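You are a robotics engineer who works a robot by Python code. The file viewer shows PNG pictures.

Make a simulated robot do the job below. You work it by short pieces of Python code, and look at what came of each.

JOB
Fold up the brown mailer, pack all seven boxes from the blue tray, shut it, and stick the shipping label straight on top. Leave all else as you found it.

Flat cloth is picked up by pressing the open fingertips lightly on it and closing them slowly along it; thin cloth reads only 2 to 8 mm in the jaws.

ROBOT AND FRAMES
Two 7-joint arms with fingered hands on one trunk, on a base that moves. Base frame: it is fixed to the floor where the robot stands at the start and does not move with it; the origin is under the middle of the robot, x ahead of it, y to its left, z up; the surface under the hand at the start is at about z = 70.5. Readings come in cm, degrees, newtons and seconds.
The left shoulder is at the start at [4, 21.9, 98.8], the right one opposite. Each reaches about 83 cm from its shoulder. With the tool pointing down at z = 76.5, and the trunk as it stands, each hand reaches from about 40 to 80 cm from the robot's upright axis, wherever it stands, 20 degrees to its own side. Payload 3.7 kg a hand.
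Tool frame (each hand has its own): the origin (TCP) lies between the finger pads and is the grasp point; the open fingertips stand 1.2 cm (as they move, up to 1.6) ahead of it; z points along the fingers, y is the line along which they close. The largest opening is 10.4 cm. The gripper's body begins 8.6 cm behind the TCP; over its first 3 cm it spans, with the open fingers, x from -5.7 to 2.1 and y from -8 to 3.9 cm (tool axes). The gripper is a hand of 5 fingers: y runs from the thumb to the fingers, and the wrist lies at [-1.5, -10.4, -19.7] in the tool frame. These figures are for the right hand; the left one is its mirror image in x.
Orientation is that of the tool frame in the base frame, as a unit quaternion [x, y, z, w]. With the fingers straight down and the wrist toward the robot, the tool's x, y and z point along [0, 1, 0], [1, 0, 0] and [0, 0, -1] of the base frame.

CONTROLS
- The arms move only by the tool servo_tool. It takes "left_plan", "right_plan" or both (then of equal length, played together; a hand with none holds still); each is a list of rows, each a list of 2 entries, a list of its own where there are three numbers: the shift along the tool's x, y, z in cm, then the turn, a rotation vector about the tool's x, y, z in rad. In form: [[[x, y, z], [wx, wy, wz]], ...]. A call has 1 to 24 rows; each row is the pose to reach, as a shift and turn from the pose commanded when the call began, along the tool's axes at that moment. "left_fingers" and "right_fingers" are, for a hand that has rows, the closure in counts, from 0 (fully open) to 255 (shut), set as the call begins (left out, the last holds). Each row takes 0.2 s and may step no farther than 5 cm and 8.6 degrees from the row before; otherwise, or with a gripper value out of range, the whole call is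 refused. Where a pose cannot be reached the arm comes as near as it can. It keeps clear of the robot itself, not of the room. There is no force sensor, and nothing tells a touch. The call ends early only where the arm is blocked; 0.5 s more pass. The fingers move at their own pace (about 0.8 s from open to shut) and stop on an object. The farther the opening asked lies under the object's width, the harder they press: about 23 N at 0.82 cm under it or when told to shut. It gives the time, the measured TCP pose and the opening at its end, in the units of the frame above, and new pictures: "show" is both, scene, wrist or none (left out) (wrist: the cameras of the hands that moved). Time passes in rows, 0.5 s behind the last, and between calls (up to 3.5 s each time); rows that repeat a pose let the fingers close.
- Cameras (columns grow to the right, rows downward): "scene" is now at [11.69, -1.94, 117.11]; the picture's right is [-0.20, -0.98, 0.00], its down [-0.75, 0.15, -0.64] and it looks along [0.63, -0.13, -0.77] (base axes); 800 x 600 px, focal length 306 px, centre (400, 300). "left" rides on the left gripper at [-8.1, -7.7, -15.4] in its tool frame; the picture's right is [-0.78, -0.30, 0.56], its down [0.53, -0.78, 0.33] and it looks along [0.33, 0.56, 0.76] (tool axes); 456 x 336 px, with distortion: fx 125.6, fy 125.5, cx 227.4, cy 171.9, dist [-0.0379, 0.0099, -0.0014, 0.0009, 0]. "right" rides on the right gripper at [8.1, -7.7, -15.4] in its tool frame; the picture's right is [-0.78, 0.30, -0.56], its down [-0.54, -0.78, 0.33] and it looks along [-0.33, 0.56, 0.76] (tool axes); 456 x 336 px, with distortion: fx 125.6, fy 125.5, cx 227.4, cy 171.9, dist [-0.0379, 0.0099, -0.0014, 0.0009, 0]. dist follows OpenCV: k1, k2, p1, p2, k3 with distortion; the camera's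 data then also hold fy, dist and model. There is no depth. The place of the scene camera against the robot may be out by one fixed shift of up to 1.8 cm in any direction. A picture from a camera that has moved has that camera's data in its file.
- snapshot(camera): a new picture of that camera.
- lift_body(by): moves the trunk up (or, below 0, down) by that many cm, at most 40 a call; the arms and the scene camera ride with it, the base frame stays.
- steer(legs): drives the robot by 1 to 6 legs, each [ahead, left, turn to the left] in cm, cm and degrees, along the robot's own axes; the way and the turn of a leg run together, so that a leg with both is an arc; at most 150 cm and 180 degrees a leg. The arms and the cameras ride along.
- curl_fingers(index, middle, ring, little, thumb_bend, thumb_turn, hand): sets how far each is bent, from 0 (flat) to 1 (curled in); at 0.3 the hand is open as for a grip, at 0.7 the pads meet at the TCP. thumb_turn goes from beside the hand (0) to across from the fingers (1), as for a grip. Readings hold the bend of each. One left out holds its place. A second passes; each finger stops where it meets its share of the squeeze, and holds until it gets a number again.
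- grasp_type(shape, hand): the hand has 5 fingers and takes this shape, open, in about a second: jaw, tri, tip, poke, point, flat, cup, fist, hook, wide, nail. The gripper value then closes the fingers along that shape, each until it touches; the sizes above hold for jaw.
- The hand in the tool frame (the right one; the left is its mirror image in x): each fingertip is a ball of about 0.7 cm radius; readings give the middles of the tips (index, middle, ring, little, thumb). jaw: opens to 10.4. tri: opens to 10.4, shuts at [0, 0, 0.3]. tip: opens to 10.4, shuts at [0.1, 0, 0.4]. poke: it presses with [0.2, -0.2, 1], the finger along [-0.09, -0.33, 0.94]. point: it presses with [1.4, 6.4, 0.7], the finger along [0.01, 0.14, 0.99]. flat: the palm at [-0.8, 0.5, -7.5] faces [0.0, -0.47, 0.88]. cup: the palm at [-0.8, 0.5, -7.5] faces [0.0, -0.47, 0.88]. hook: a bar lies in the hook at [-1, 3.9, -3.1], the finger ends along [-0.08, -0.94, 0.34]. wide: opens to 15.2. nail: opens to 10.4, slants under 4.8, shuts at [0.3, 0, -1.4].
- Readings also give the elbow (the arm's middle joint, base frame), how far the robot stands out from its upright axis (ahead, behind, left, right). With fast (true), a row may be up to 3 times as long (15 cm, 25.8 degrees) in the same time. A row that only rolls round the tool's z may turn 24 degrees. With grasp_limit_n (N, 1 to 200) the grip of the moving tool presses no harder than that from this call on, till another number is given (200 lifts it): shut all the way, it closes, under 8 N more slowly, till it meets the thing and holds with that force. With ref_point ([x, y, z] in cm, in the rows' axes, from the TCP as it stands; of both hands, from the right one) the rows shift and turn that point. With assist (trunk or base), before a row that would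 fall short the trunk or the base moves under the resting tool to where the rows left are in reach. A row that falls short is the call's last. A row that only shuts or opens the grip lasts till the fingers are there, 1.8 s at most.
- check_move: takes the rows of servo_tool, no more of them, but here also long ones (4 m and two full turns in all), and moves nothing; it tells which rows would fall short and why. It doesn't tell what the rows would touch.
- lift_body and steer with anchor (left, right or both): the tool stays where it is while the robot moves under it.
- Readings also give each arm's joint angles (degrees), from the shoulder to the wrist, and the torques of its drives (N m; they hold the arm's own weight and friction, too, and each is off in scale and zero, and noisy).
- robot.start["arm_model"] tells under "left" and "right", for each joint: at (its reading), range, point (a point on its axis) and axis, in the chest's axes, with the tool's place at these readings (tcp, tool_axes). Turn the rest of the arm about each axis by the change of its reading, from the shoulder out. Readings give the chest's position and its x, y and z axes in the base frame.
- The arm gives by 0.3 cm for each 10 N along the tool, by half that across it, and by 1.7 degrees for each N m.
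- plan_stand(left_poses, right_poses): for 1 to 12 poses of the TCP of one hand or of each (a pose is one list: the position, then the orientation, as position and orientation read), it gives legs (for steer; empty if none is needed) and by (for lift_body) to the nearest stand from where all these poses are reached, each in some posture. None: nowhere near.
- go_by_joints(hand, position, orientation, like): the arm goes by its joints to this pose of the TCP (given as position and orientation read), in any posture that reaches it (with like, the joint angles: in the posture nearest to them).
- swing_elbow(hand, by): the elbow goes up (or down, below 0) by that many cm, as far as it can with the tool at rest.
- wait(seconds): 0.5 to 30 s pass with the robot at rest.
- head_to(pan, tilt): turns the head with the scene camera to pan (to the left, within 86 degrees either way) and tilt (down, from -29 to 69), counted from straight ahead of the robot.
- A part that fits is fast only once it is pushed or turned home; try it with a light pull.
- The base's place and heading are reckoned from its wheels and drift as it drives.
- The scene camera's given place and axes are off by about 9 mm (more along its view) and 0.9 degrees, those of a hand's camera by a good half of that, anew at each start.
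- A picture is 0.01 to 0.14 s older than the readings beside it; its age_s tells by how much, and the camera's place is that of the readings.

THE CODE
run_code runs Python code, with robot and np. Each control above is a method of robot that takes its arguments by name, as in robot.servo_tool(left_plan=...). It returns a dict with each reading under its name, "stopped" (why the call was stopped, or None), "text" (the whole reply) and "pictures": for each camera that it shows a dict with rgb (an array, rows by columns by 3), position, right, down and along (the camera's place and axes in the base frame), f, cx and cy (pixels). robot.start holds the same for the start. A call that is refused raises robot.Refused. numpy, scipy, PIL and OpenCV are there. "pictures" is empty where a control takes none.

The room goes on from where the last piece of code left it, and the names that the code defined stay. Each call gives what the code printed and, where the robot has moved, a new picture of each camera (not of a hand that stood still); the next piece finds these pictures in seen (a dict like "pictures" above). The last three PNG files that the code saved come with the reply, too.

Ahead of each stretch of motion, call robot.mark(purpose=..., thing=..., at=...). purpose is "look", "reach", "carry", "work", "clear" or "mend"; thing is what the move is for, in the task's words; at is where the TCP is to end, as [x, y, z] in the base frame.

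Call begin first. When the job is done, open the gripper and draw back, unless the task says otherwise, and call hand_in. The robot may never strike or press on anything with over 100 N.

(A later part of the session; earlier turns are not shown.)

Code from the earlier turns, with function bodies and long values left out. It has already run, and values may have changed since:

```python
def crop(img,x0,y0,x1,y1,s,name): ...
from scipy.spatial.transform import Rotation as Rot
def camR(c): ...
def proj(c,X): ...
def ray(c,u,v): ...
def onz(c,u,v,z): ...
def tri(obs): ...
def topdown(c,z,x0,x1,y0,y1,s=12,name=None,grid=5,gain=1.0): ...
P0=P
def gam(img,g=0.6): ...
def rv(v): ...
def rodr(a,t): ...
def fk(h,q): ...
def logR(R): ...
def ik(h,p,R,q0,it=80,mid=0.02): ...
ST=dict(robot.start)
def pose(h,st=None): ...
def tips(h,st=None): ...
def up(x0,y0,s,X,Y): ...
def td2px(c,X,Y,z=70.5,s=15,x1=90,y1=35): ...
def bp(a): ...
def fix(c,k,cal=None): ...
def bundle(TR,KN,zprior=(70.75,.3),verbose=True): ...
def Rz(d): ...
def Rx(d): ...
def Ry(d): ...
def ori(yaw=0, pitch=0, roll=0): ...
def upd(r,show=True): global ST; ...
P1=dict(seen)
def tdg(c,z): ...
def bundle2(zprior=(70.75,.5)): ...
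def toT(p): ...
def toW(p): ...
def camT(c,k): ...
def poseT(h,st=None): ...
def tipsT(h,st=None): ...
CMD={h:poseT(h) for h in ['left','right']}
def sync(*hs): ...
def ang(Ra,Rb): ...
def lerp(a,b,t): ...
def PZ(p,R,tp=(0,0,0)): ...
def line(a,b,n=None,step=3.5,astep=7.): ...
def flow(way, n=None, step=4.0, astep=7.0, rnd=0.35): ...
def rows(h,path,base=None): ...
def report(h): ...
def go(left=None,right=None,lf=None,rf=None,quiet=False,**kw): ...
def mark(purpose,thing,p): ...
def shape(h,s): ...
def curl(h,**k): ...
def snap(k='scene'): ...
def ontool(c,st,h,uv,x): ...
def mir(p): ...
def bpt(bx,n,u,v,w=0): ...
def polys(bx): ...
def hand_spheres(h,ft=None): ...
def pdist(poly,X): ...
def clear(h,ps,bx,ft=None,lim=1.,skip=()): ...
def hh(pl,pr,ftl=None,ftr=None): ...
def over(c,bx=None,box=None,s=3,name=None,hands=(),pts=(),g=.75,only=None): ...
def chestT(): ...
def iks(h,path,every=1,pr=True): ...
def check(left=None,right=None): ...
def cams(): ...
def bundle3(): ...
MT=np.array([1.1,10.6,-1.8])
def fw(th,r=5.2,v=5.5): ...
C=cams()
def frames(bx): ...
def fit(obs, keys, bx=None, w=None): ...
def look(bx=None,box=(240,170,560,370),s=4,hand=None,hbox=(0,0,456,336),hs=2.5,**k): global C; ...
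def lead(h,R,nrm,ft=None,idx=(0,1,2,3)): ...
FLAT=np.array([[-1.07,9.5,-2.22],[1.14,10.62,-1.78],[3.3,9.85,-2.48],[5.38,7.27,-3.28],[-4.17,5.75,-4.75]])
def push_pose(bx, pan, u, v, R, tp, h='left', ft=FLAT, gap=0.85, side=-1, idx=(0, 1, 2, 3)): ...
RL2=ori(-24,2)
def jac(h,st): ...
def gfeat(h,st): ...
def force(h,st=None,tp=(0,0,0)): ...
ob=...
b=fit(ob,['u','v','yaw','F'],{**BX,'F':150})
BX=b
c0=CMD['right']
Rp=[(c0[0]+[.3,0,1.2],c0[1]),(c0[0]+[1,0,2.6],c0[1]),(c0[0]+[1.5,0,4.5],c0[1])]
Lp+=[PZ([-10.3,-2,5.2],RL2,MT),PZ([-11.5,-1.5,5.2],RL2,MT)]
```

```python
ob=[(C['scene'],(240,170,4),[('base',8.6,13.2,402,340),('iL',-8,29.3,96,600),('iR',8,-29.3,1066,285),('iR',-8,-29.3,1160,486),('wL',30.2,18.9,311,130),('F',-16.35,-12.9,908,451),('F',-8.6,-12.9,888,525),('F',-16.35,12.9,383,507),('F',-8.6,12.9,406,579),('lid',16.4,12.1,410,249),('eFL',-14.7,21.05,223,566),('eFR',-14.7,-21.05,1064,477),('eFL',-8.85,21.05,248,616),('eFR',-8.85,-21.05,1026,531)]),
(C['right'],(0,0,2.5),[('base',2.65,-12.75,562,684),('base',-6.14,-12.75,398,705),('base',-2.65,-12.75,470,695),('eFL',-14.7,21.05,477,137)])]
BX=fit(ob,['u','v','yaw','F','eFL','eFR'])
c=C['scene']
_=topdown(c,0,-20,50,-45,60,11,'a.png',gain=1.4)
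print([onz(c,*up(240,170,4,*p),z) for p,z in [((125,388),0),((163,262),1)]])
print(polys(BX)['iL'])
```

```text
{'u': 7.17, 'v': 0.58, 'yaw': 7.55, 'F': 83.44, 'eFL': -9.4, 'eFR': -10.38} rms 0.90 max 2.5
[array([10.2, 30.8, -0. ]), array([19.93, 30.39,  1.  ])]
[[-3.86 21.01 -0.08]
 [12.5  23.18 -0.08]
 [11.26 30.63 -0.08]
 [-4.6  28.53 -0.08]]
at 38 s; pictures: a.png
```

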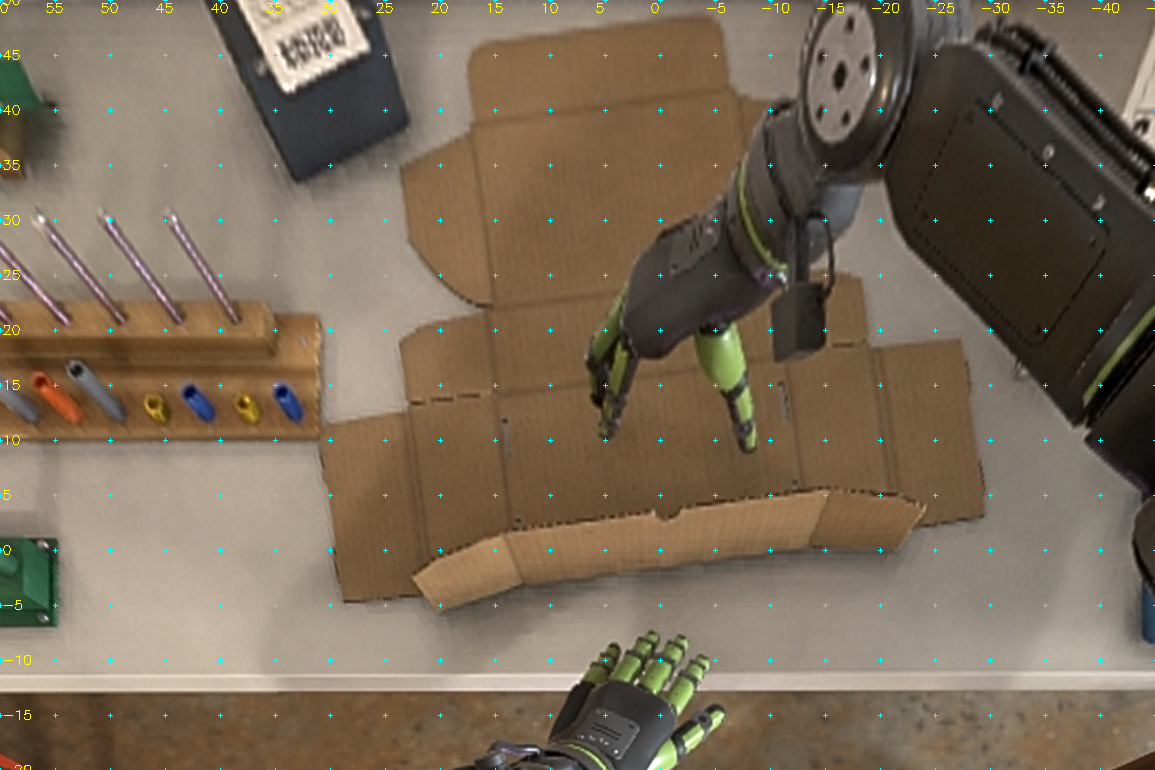

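```python
M0=np.array([[-1,0,0],[0,0,-1],[0,-1,0]],float).T@np.array([[1,0,0],[0,.9,-.436],[0,.436,.9]])
M0=Rot.from_matrix(M0).as_matrix()
HK=np.array([[-.9,5.84,.32],[1.15,5.89,.45],[3.0,5.95,.02],[4.8,5.71,-1.87],[-4.17,5.75,-4.75]])
def wallR(bx,g,d,ro=0,pan='B'): return frames(bx)[pan][0]@Rz(-g)@Rx(-d)@Ry(ro)@M0
BT=dict(BX,u=-6.8,v=-8,yaw=0)
def iks2(h,path,shift=(0,0,0),q=None,every=1):
    cp,cR=chestT();cp=cp+shift;q=np.array(q if q is not None else ST[h+'_joint angles'])
    for i,(p,R) in enumerate(path):
        q,e,mg=ik(h,cR.T@(p-cp),cR.T@R,q,it=60);P_=fk(h,q)[2]@cR.T+cp
        if i%every==0 or i==len(path)-1: print(i,'e%.1f m%.0f(j%d)'%(e,mg.min(),mg.argmin()+1),q.round(0),'elbow',P_[3].round(0),'wrist',P_[5].round(0))
    return q
seq=[(24,-12,0,-4),(0,40,10,0),(0,65,20,5),(0,90,24,10),(0,110,20,25),(0,130,12,42),(0,150,5,55)]
Lw=[]
for tl_,th,g,d in seq:
    b={**BT,'tilt':tl_,'B':th,'lid':-15 if th>140 else 0};R=wallR(b,g,d,8)
    p=push_pose(b,'B',15.3,10.6,R,HK[1],ft=HK,gap=1.0);Lw.append(p)
    print(th,p[0]+R@HK[1],clear('left',p,b,HK,lim=1.5),'cam',p[0]+R@[-8.4,-8.4,-16.4])
sh=np.array([7,-5,0])
mid=PZ([-2,24,9],ori(-85,0),MT)
q=iks2('left',line(mid,Lw[0],6),sh,q=[20,50,-40,90,90,-70,-70],every=2)
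iks2('left',Lw,sh,q=q)
Rr=[(np.array([-2.3,7.4,1.5]),ori(7.5,7)),(np.array([-15.4,0,1.5]),ori(0,7)),(np.array([-15.9,0,-.5]),ori(0,31)),(np.array([-10.9,0,1.2]),ori(0,3))]
iks2('right',Rr,sh,q=[40,20,-60,110,20,-80,50])
# peg board rods
for a,b_ in [((0,168),(45,262))]: pass
print(tri([(camT(P0['scene'],'scene'),196,259),(camT(P1['scene'],'scene'),240,212)]))
```

```text
-12 [7.45 2.6  5.58] ['B/rng 0.2', 'lid/idx 0.5', 'wL/idx 0.8', 'eBL/palm -1.6'] cam [16.28 23.65 13.2 ]
40 [7.59 2.6  3.45] ['B/rng 0.2', 'lid/idx 0.5', 'wL/thP 0.1', 'eBL/palm -1.3', 'table/lit 0.4'] cam [15.49 21.89 15.47]
65 [5.54 2.6  5.57] ['B/mid 0.2', 'lid/idx 0.5', 'wL/thP -0.2', 'eBL/palm 0.0'] cam [10.69 19.47 21.95]
90 [2.8  2.6  6.62] ['B/mid 0.2', 'lid/idx 0.5', 'wL/thP 0.1', 'eBL/rng 0.7'] cam [ 2.45 18.34 24.82]
110 [0.45 2.6  6.56] ['B/mid 0.2', 'lid/idx 0.5', 'wL/mid 1.4', 'eBL/rng 1.0'] cam [-0.33 18.96 24.19]
130 [-1.74  2.6   5.7 ] ['B/mid 0.2', 'lid/idx 0.5', 'wL/mid 1.4', 'eBL/rng 1.2'] cam [-2.05 18.73 23.56]
150 [-3.5   2.6   4.14] ['B/mid 0.2', 'lid/idx 0.2', 'wL/idx 1.3'] cam [-5.93 17.3  23.04]
0 e0.0 m28(j6) [ 49.  61. -53.  75. 112. -87. -55.] elbow [-26.  44.  29.] wrist [ 3. 42. 26.]
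2 e0.0 m16(j6) [ 56.  39. -57.  45. 118. -99.  -9.] elbow [-17.  36.  26.] wrist [11. 37. 19.]
4 e0.0 m23(j6) [ 41.  30. -34.  51. 115. -92.  51.] elbow [-19.  32.  19.] wrist [ 9. 32. 14.]
5 e0.0 m35(j6) [ 31.  27. -24.  67. 110. -80.  87.] elbow [-23.  31.  15.] wrist [ 6. 27. 13.]
0 e0.0 m35(j6) [ 31.  27. -24.  67. 110. -80.  87.] elbow [-23.  30.  15.] wrist [ 6. 27. 13.]
1 e0.0 m30(j6) [ 33.  24. -24.  58. 107. -85.  53.] elbow [-21.  29.  16.] wrist [ 8. 27. 11.]
2 e0.0 m33(j6) [ 32.  30. -28.  72. 107. -82.  37.] elbow [-23.  32.  16.] wrist [ 6. 27. 15.]
3 e0.0 m40(j6) [ 24.  36. -26.  88. 103. -75.  22.] elbow [-27.  35.  16.] wrist [ 1. 26. 18.]
4 e0.0 m35(j6) [ 27.  37. -30.  85. 108. -80.   0.] elbow [-26.  35.  17.] wrist [ 2. 26. 17.]
5 e0.0 m31(j6) [ 36.  39. -42.  81. 111. -84. -22.] elbow [-23.  35.  19.] wrist [ 5. 25. 18.]
6 e0.0 m36(j6) [ 42.  43. -53.  89. 106. -79. -35.] elbow [-22.  37.  22.] wrist [ 3. 22. 20.]
0 e0.0 m21(j2) [ 35.  -2. -74.  96.  -8. -91.  67.] elbow [-20. -24.  13.] wrist [-15.   4.  20.]
1 e0.0 m18(j2) [-12.  -5. -59. 121. -48. -87.  45.] elbow [-44. -23.   8.] wrist [-28.  -1.  20.]
2 e0.0 m28(j2) [-16.   5. -68. 110. -76. -72.  72.] elbow [-46. -28.   8.] wrist [-35.  -1.  11.]
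3 e0.0 m16(j2) [ -3.  -7. -53. 116. -37. -91.  42.] elbow [-39. -22.   8.] wrist [-22.  -1.  20.]
(array([20.27, 37.75,  8.09]), [0.05715312682998248, 0.05715312682997987])
at 38 s; pictures: none, as the robot has not moved
```

```python
for sh in [np.zeros(3),np.array([0,0,-4.])]:
    print(sh)
    q=iks2('left',line(mid,Lw[0],6),sh,q=[20,50,-40,90,90,-70,-70],every=2)
    iks2('left',Lw,sh,q=q,every=1)
Rr=[(np.array([-2.3,7.4,11.5]),ori(7.5,7)),(np.array([-2.3,7.4,1.5]),ori(7.5,7)),(np.array([-15.4,0,1.5]),ori(0,7)),(np.array([-15.7,0,-.6]),ori(0,12)),(np.array([-10.9,0,1.2]),ori(0,3))]
iks2('right',Rr,q=[40,20,-60,110,20,-80,50])
check(right=Rr)
```

```text
[0. 0. 0.]
0 e0.0 m26(j6) [ 59.  47. -58.  60. 108. -89. -54.] elbow [-26.  44.  28.] wrist [ 3. 42. 26.]
2 e1.5 m2(j4) [  70.   16.  -43.    4.   94. -105.  -23.] elbow [-16.  29.  30.] wrist [10. 37. 20.]
4 e1.2 m0(j4) [ 65.  10. -17.   2.  87. -98.  33.] elbow [-17.  26.  27.] wrist [ 9. 32. 14.]
5 e96.8 m0(j1) [ 170.  -23.  -17.    2.   84. -111. -172.] elbow [-43.   9.  68.] wrist [-37.  -2.  94.]
0 e96.9 m0(j1) [ 170.  -23.  -16.    2.   85. -109. -172.] elbow [-43.   9.  68.] wrist [-37.  -2.  94.]
1 e105.8 m0(j1) [ 170.  -23.  -15.    2.   86. -108. -172.] elbow [-43.   9.  68.] wrist [-37.  -2.  94.]
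2 e111.0 m0(j1) [ 170.  -23.  -14.    2.   87. -107. -172.] elbow [-43.   9.  68.] wrist [-37.  -2.  94.]
3 e117.1 m0(j1) [ 170.  -23.  -13.    2.   87. -108. -172.] elbow [-43.   9.  68.] wrist [-37.  -2.  94.]
4 e124.9 m0(j1) [ 170.  -23.  -13.    2.   88. -108. -172.] elbow [-43.   9.  68.] wrist [-37.  -2.  94.]
5 e134.4 m0(j1) [ 170.  -23.  -12.    2.   88. -108. -172.] elbow [-43.   9.  68.] wrist [-37.  -2.  94.]
6 e143.5 m0(j1) [ 170.  -23.  -12.    2.   89. -109. -172.] elbow [-43.   9.  68.] wrist [-37.  -2.  94.]
[ 0.  0. -4.]
0 e0.0 m25(j6) [ 64.  49. -61.  63. 111. -90. -51.] elbow [-26.  45.  26.] wrist [ 3. 42. 26.]
2 e0.3 m6(j4) [  72.   17.  -37.    8.   90. -108.  -18.] elbow [-16.  30.  27.] wrist [11. 37. 20.]
4 e0.0 m18(j6) [ 58.  16. -28.  26. 103. -97.  49.] elbow [-19.  29.  20.] wrist [ 9. 32. 14.]
5 e0.0 m34(j6) [ 46.  17. -26.  50. 105. -81.  88.] elbow [-23.  30.  15.] wrist [ 6. 27. 13.]
0 e0.0 m34(j6) [ 46.  17. -26.  50. 105. -81.  88.] elbow [-23.  30.  15.] wrist [ 6. 27. 13.]
1 e0.0 m29(j6) [ 49.  14. -26.  39. 103. -86.  52.] elbow [-21.  29.  16.] wrist [ 8. 27. 11.]
2 e0.0 m32(j6) [ 47.  20. -32.  56. 103. -83.  38.] elbow [-23.  32.  16.] wrist [ 6. 27. 15.]
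3 e0.0 m39(j6) [ 40.  27. -32.  76. 100. -76.  26.] elbow [-26.  35.  14.] wrist [ 1. 26. 18.]
4 e0.0 m34(j6) [ 42.  27. -35.  72. 105. -81.   4.] elbow [-26.  35.  15.] wrist [ 2. 26. 17.]
5 e0.0 m29(j6) [ 50.  27. -46.  66. 110. -86. -19.] elbow [-23.  35.  17.] wrist [ 5. 25. 18.]
6 e0.0 m32(j6) [ 55.  30. -57.  73. 106. -83. -33.] elbow [-22.  36.  20.] wrist [ 3. 22. 20.]
0 e0.0 m27(j6) [ 72.   9. -88. 102.  28. -88.  85.] elbow [-16. -25.  29.] wrist [-15.   4.  30.]
1 e0.0 m31(j2) [ 50.   8. -80.  93.   8. -81.  74.] elbow [-21. -24.  19.] wrist [-15.   4.  20.]
2 e0.0 m22(j4) [ -2.   2. -49. 122. -32. -88.  42.] elbow [-45. -22.   7.] wrist [-28.  -1.  20.]
3 e0.0 m25(j4) [ -5.   5. -52. 119. -38. -79.  48.] elbow [-47. -23.   7.] wrist [-30.  -1.  17.]
4 e0.0 m24(j2) [  7.   1. -45. 115. -22. -90.  41.] elbow [-40. -21.   8.] wrist [-22.  -1.  20.]
{'right hand would fall short': 'row 3, 4, 5 (row 3: the arm would meet the other arm; short by 6.5 cm and 3.0 degrees; another posture of the arm reaches the last pose; with assist the robot looks for a place from which the rows are in reach)'}
at 40 s; pictures: scene
```

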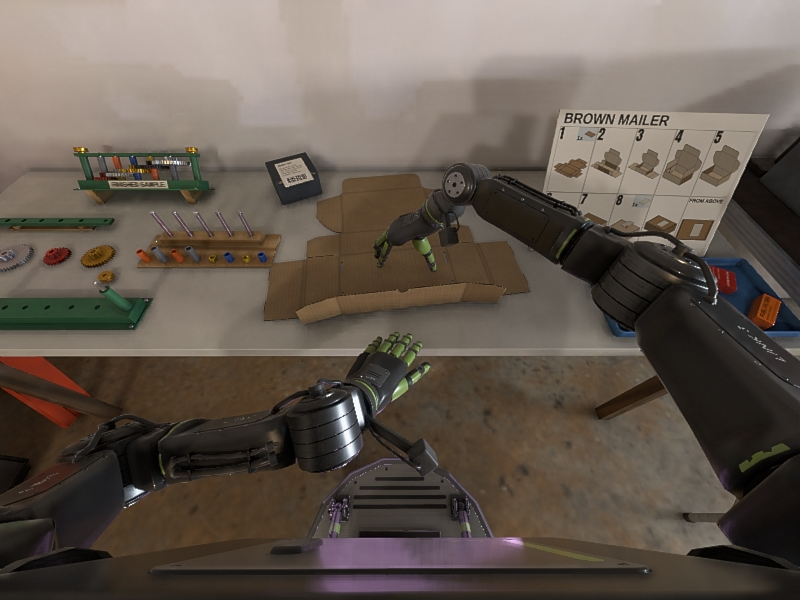

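```python
def WR(h): return np.array([-1.5 if h=='right' else 1.5,-10.4,-19.7])
def flowp(way,tp,**k):
    tp=np.array(tp,float);o=flow([(p+R@tp,R) for p,R in way],**k);return [(p-R@tp,R) for p,R in o]
def steps(h,path):
    pp=[CMD[h]]+list(path);return round(max(np.linalg.norm(a[0]-b[0]) for a,b in zip(pp,pp[1:])),2),round(max(ang(a[1],b[1]) for a,b in zip(pp,pp[1:])),2),len(path)
sync('left');CMD['left']=(CMD['left'][0]+[.05,0,-.07],CMD['left'][1])
Rw=wallR({**BT,'B':140},22,25)
Rw=Rz(12)@Rw
w1=PZ([-12,9,6],ori(-48,2),MT)
w2=PZ([0,27,11],Rw,MT)
Lp=flowp([CMD['left'],w1,w2],[0,0,-8],step=3.6,astep=7)
Rg=ori(BX['yaw'],6)
g=bpt(BX,'F',-8.6-1.6,8,0)
top=(g+[-1,0,8.6],Rg)
c0=CMD['right']
Rp=flow([c0,(c0[0]+[0,1,6.5],ori(55,0)),(top[0]+[1.5,-1,.8],ori(16,5)),top],n=len(Lp))
print(steps('left',Lp),steps('right',Rp),g)
for a,b_ in zip(Lp,Rp): print(clear('left',a,BX,FLAT,lim=2),clear('right',b_,BX,lim=2),hh(a,b_,FLAT)[0])
iks2('left',Lp,every=3);check(Lp,Rp)
```

```text
(np.float64(3.47), np.float64(6.05), 12) (np.float64(1.89), np.float64(6.63), 12) [-2.59  7.36  1.51]
[] [] 16.3
[] [] 16.9
[] [] 17.7
[] [] 17.9
[] [] 17.3
[] [] 16.3
['eFL/rng 0.5'] [] 15.5
['eFL/mid 0.7'] [] 14.5
[] [] 14.1
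[] [] 14.6
[] [] 15.9
[] [] 16.7
0 e0.0 m5(j4) [ 25.  35. -71. 139.   5. -85.  52.] elbow [-34.  38.  15.] wrist [-30.  10.  23.]
3 e0.0 m5(j4) [ 28.  66. -66. 139.  30. -51.  34.] elbow [-38.  50.  26.] wrist [-27.  23.  23.]
6 e0.0 m22(j4) [ 25.  79. -57. 122.  92. -27. -19.] elbow [-42.  52.  33.] wrist [-21.  35.  22.]
9 e0.0 m44(j6) [ -1.  50.   1.  95. 107. -71. -39.] elbow [-44.  46.  19.] wrist [-15.  46.  19.]
11 e0.0 m35(j6) [  8.  48.   1.  81. 112. -80. -42.] elbow [-41.  45.  18.] wrist [-12.  51.  18.]
{'every row is in reach': ''}
at 42 s; pictures: scene
```

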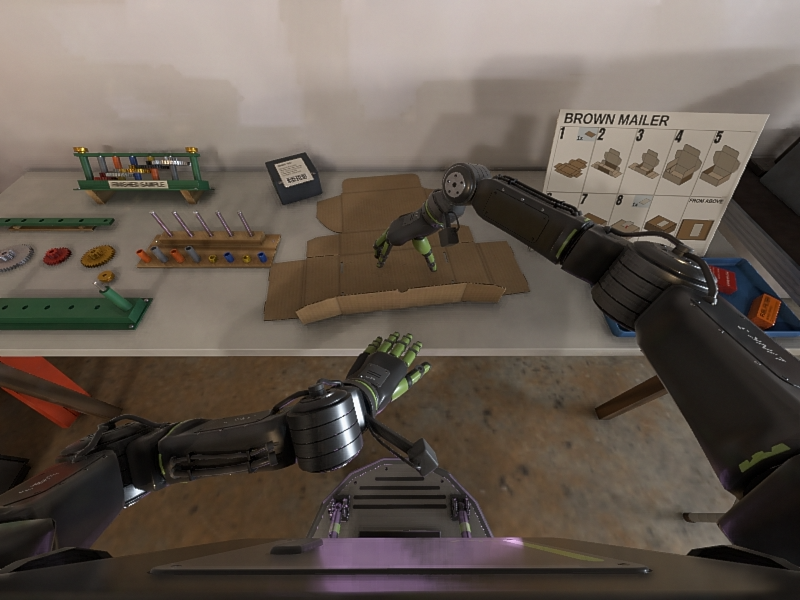

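```python
w1=PZ([-13,13,7],ori(-50,2),MT)
Rw=Rz(10)@wallR({**BT,'B':115},25,12)
w2=PZ([0,27,11],Rw,MT)
g=bpt(BX,'F',-8.6-2.0,8,0)
Rp=flow([c0,(c0[0]+[0,1,6.8],ori(55,0)),(top[0]+[1.0,-.5,1.8],ori(10,6)),(g+[-.5,0,5],Rg),(g,Rg)],n=16)
Lp=flowp([CMD['left'],w1,w2],[0,0,-8],n=16)
HALF=np.array([[.6,3.2,.8],[-1.1,3.2,.8],[-2.8,3.3,.4],[-4.3,3.3,-1.3],[0,-3.3,.7]])
print(steps('left',Lp),steps('right',Rp))
for a,b_ in zip(Lp,Rp): print(clear('left',a,BX,FLAT,lim=1.5),clear('right',b_,BX,HALF,lim=1),end=';')
mark('reach','front wall of the mailer',g)
r=go(Lp,Rp,rf=125);print(ST['right_fingertips'],[k for k in r if k not in robot.start])
look(BX,hand='right')
```

```text
(np.float64(3.3), np.float64(5.8), 16) (np.float64(3.28), np.float64(5.74), 16)
[] [];[] [];[] [];[] [];[] [];[] [];[] [];[] [];[] [];[] [];[] [];[] [];[] [];[] [];[] [];[] ['base/idx 0.7', 'F/thP 0.7', 'table/th 0.0'];left T [-10.72  29.63   9.75] err [-0.24  0.28 -0.1 ] rot err [-0.17  0.07 -0.3 ] w 0.0 q [ 33.  76. -60.  87. 158. -54. -44.] tau [9.07, 9.88, 6.88, 2.69, 0.84, -0.2, -0.1]
right T [-2.7   7.48  2.06] err [-0.07  0.13  0.15] rot err [-0.06  0.03  0.06] w 5.19 q [ 57.   9. -88.  94.  15. -81.  81.] tau [12.93, -1.09, 5.74, 3.23, -0.64, 0.0, -0.23]
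[[0.64, 3.3, 0.43], [-1.1, 3.42, 0.36], [-2.74, 3.48, 0.0], [-4.19, 3.66, -1.17], [0.0, -3.47, 0.34]] ["left joints allow a turn about the tool's z of", "right joints allow a turn about the tool's z of"]
at 47 s; pictures: scene, right, left, a.png, b.png
```

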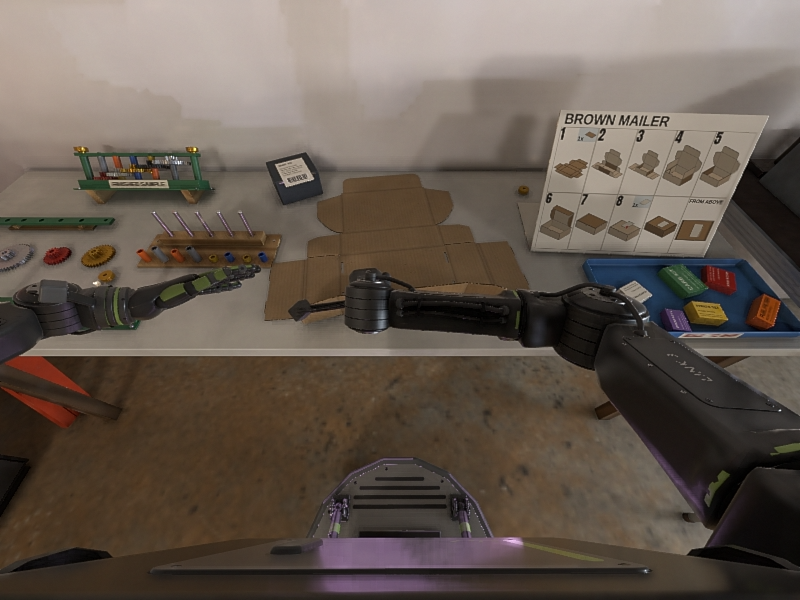

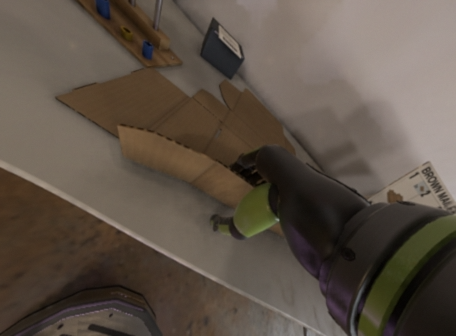

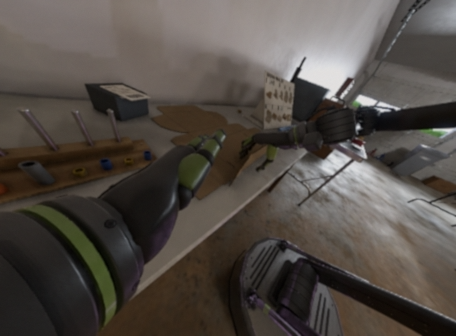

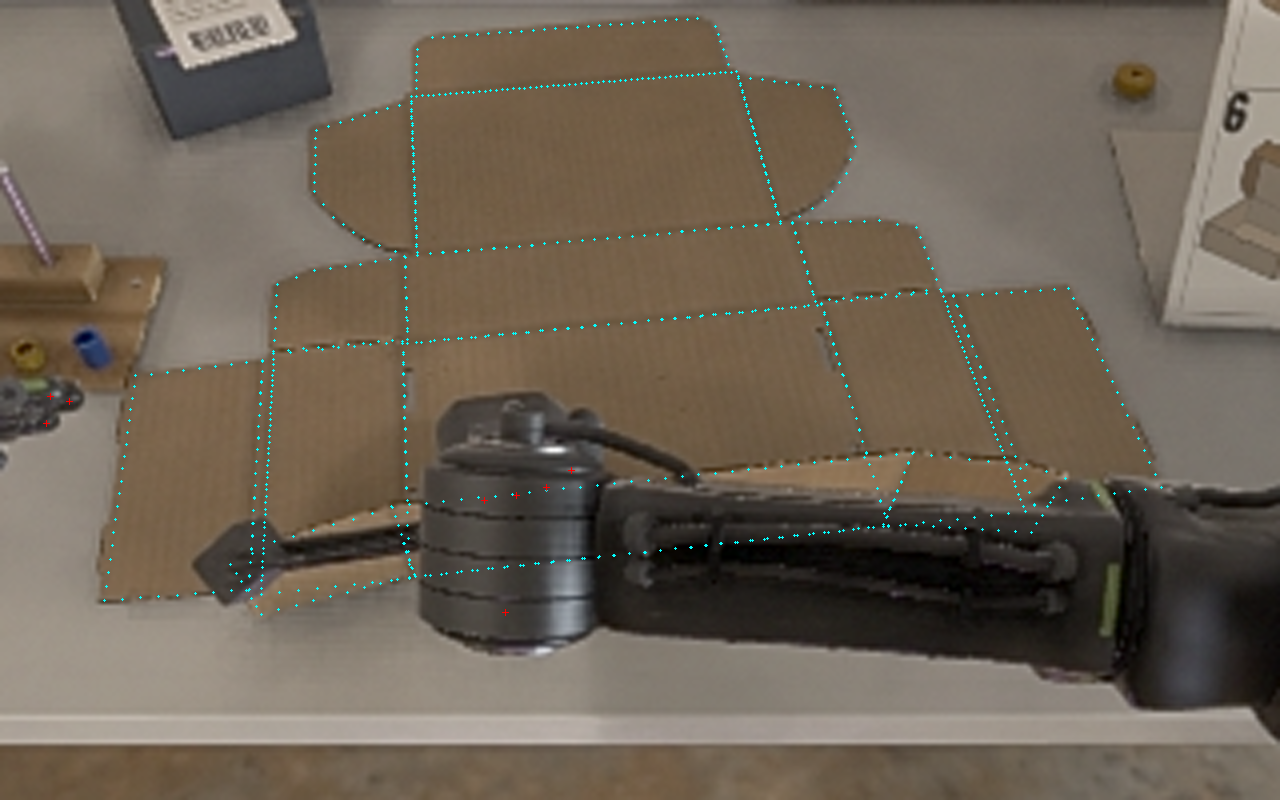

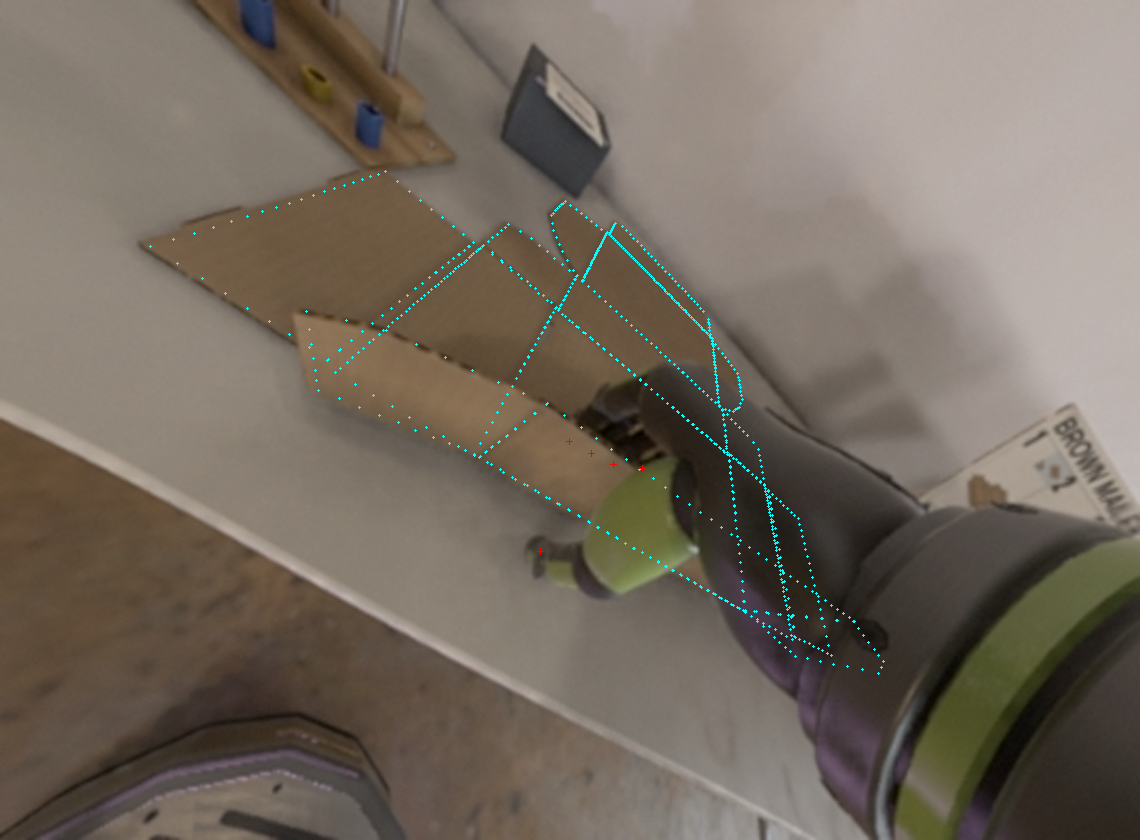

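```python
mark('reach','back wall of the mailer',[7,20,10])
curl('left',index=.3,middle=.3,ring=.3,little=.3)
mark('work','pinch the front wall',CMD['right'][0])
r=go(right=[CMD['right']],rf=255)
print(ST['right_fingertips'],ST['right_bend'],force('right'))
HK=np.array(ST['left_fingertips'])
def rigid(ps,b0,b1):
    R0,t0=frames(b0)['base'];R1,t1=frames(b1)['base'];R=R1@R0.T
    return (R@(ps[0]-t0)+t1,R@ps[1])
BT=dict(BX,u=-6.9,v=-8,yaw=0)
end=rigid(CMD['right'],BX,BT)
Rp=flow([CMD['right'],end],n=12)
Lw0=PZ([7.2,17,9.5],wallR({**BT,'B':20},3,-12,8),HK[1])
Lp=flowp([CMD['left'],Lw0],[0,0,-10],astep=7.6)
print(steps('left',Lp),steps('right',Rp),HK)
iks2('left',Lp,every=4);check(Lp,Rp)
```

```text
left [0.15, 0.2, 0.28, 0.31, 0.33, 0.07] [[-0.65, 7.89, -0.86], [1.11, 7.54, 0.27], [2.93, 6.25, -0.04], [4.69, 5.57, -1.8], [-4.17, 5.75, -4.75]]
right T [-2.72  7.43  2.01] err [-0.08  0.08  0.1 ] rot err [-0.15  0.11  0.22] w 0.01 q [ 57.   9. -88.  94.  15. -81.  81.] tau [13.04, -2.15, 5.7, 2.88, -0.72, 0.18, -0.13]
[[0.94, 0.31, 0.42], [-1.08, 0.45, 0.18], [-2.65, 0.35, 0.12], [-4.23, 0.27, -1.18], [0.14, -0.88, 0.31]] [0.7, 0.71, 0.71, 0.72, 0.69, 1.0] [-1.86 -1.05 -3.45]
(np.float64(1.9), np.float64(7.54), 14) (np.float64(1.37), np.float64(0.69), 12) [[-0.56  5.82  0.29]
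 [ 1.08  5.91  0.43]
 [ 2.85  6.01  0.01]
 [ 4.58  5.32 -1.7 ]
 [-4.17  5.75 -4.75]]
0 e0.0 m37(j6) [  5.  48.   2.  86. 112. -78. -11.] elbow [-42.  45.  18.] wrist [-13.  49.  19.]
4 e0.0 m36(j6) [ 18.  46. -10.  81. 109. -79.  22.] elbow [-37.  44.  19.] wrist [-8. 46. 20.]
8 e0.0 m32(j6) [ 33.  41. -21.  70. 108. -83.  51.] elbow [-31.  42.  20.] wrist [-2. 43. 21.]
12 e0.0 m27(j6) [ 47.  33. -29.  51. 109. -88.  74.] elbow [-25.  38.  22.] wrist [ 4. 41. 21.]
13 e0.0 m26(j6) [ 49.  32. -29.  48. 109. -89.  77.] elbow [-24.  38.  22.] wrist [ 5. 40. 20.]
{'every row is in reach': ''}
at 50 s; pictures: scene, right, left
```

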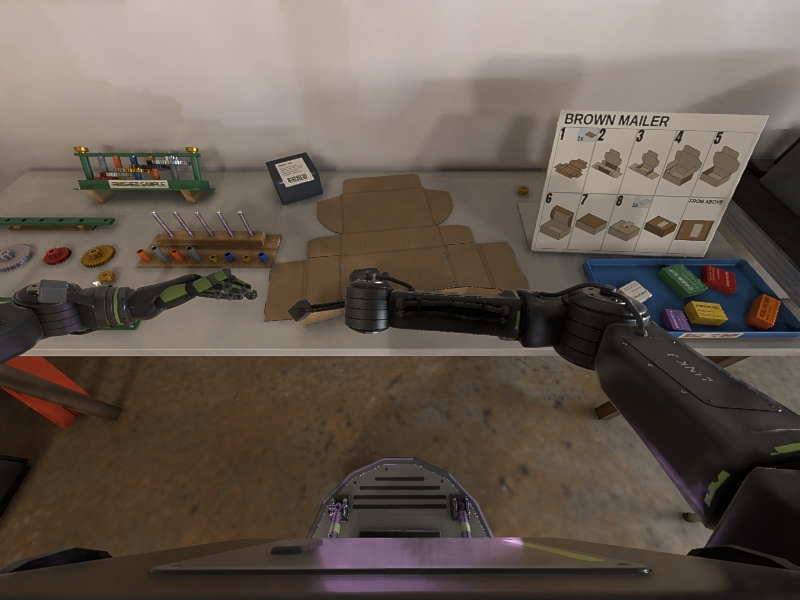

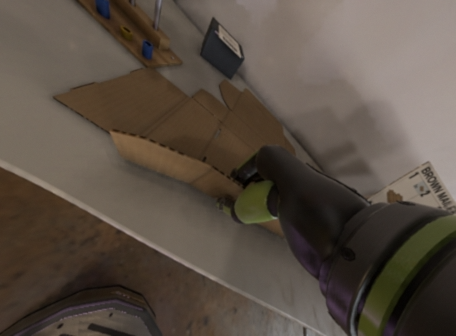

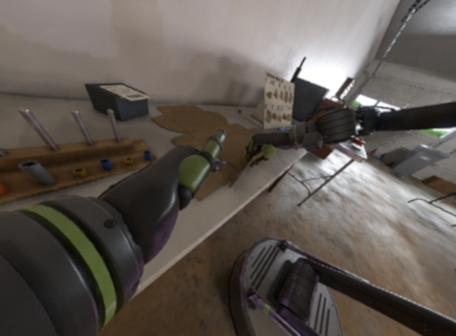

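```python
mark('carry','brown mailer to the table edge',end[0])
r=go(Lp,Rp);print(force('right'))
look(BT,box=(260,190,600,390),s=3.8,hand=['right','left'])
```

```text
left T [ 7.02 19.   15.16] err [-0.08  0.22 -0.09] rot err [-0.15  0.15  0.13] w 4.59 q [ 61.  42. -69.  50. 142. -76.  69.] tau [16.33, 3.39, 6.38, 3.21, 1.08, -0.03, -0.09]
right T [-15.86   0.05   2.1 ] err [-0.13  0.05  0.19] rot err [ 0.1  -0.02 -0.12] w 0.01 q [  48.   19.  -94.  124.    4. -105.   95.] tau [9.52, -0.8, 4.61, 3.6, -0.72, -0.13, -0.14]
[-1.76 -0.96 -4.1 ]
at 54 s; pictures: scene, right, left, a.png, b.png, c.png
```

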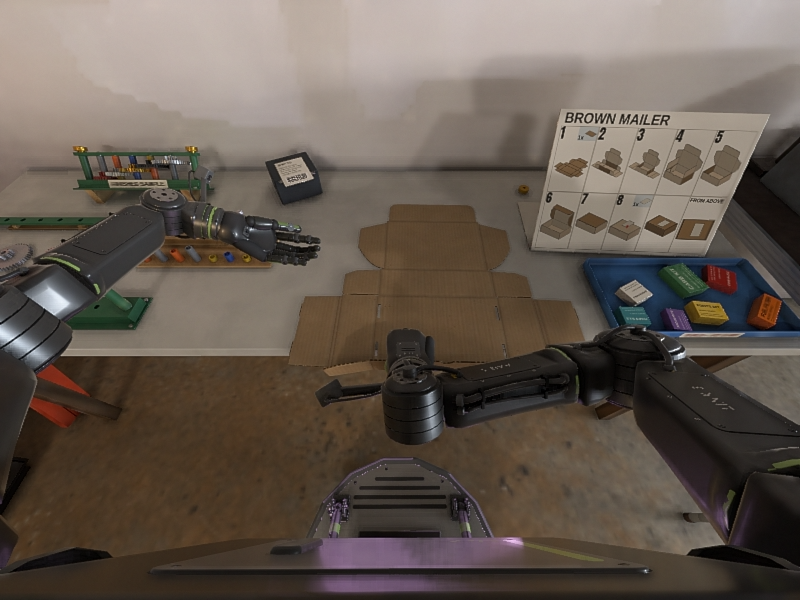

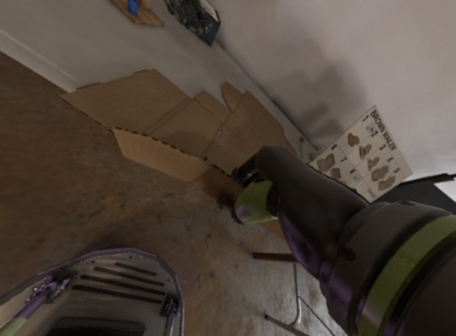

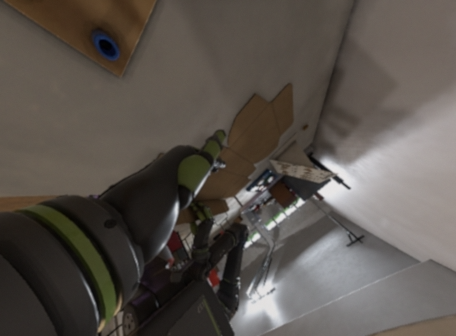

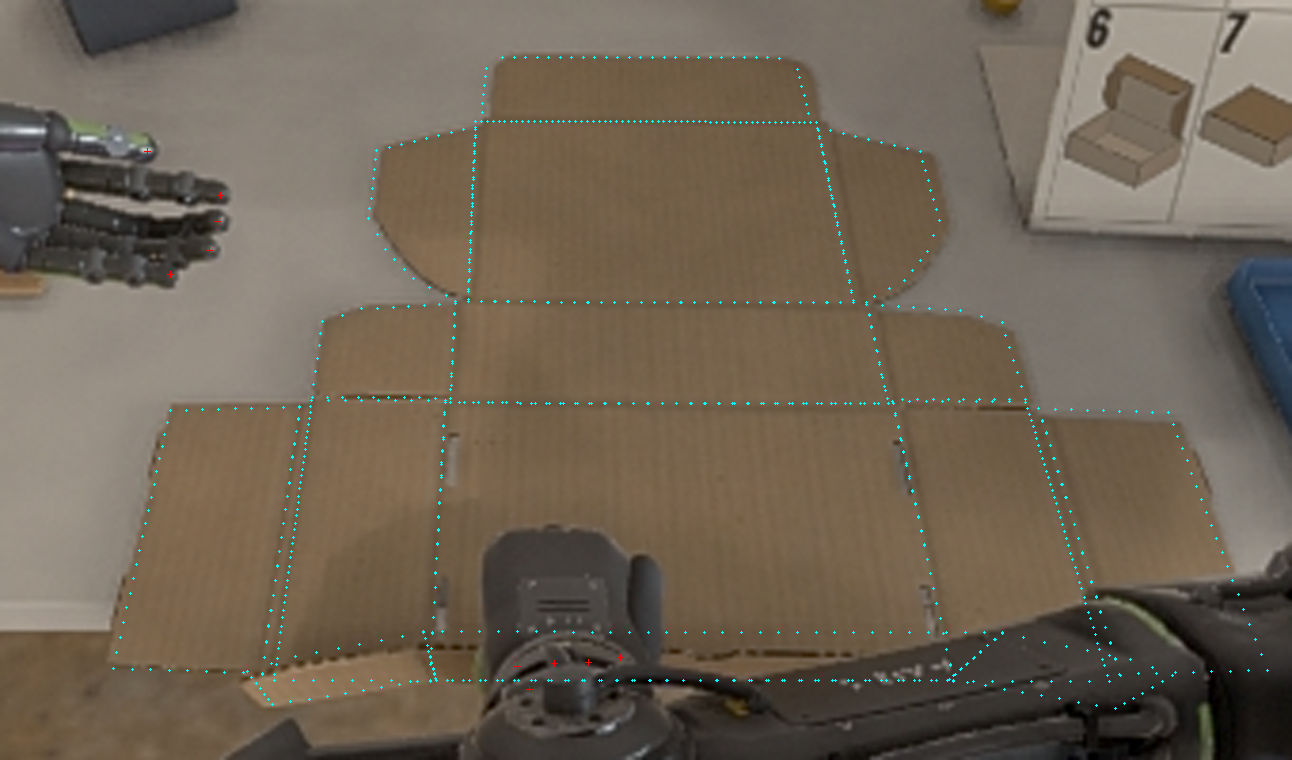

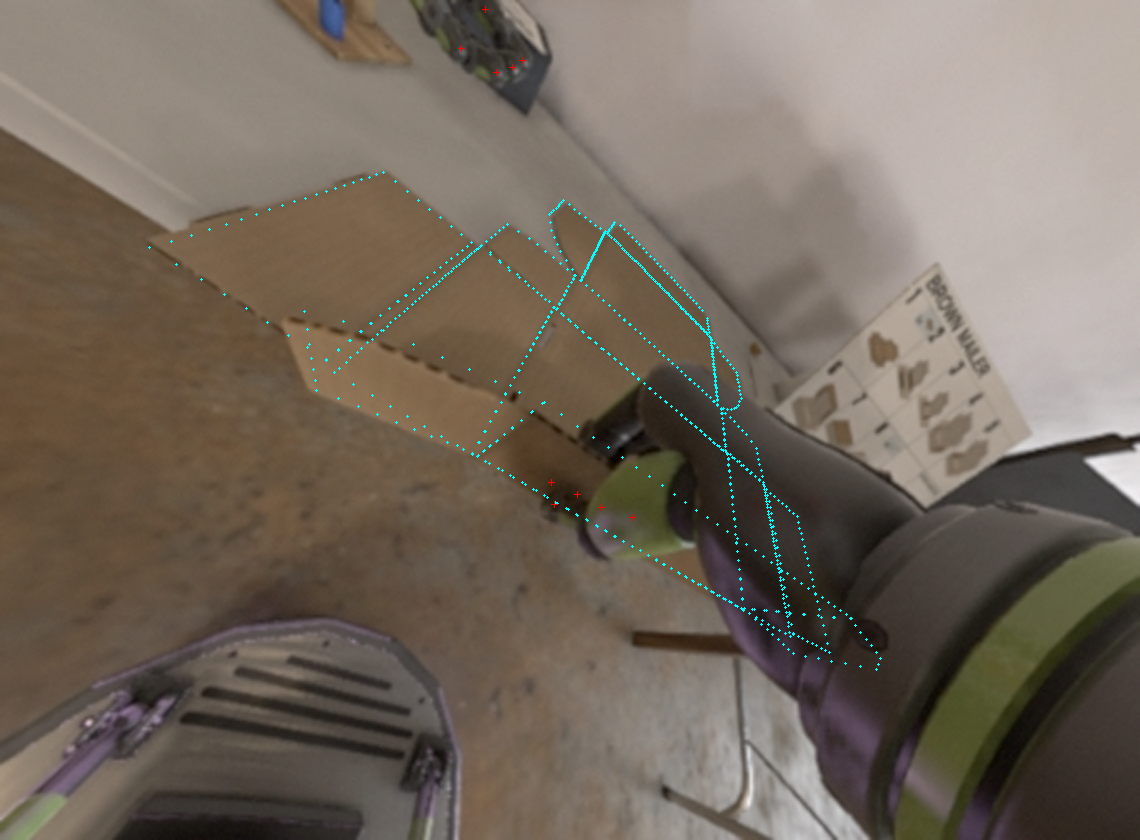

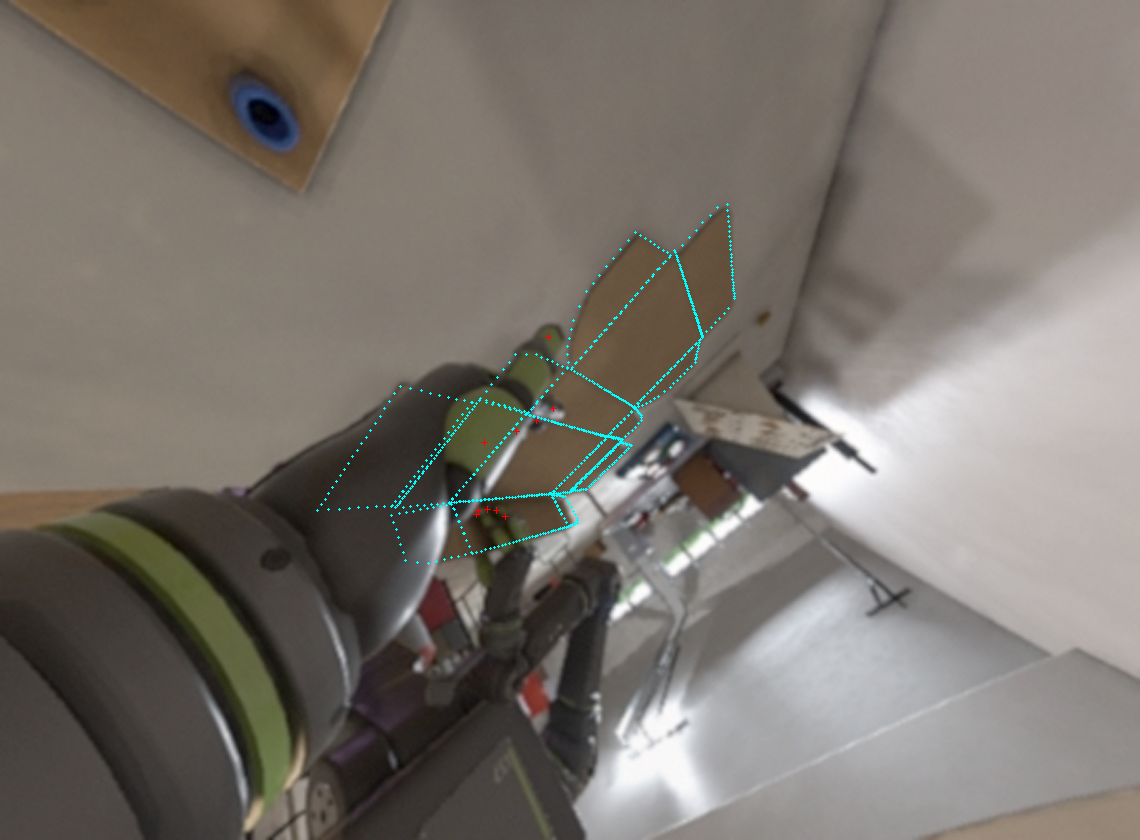

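```python
BT.update(u=-6.95,v=-8.1,yaw=-.6,F=79)
def rigidp(ps,b0,b1,pan):
    R0,t0=frames(b0)[pan];R1,t1=frames(b1)[pan];R=R1@R0.T
    return (R@(ps[0]-t0)+t1,R@ps[1])
G0=CMD['right']
Rp=[rigidp(G0,BT,{**BT,'tilt':t,'F':79+t*.4},'F') for t in (4,9,14,19,23,25,26)]
check(right=Rp)
mark('work','tip the mailer over the table edge',Rp[-1][0])
r=go(right=Rp);print(force('right'))
BS={**BT,'tilt':24,'F':89,'B':-12,'lid':-5}
look(BS,box=(260,160,600,390),s=3.8,hand=['right','left'])
```

```text
{'every row is in reach': ''}
right T [-15.87   0.1    0.22] err [-0.05  0.11  0.33] rot err [-0.02 -0.05  0.22] w 0.01 q [  46.   17. -107.  120.  -18. -106.  102.] tau [7.93, -0.15, 3.73, 2.56, -0.77, -0.32, -0.11]
[ -3.94  -0.02 -14.09]
at 55 s; pictures: scene, right, a.png, b.png, c.png
```

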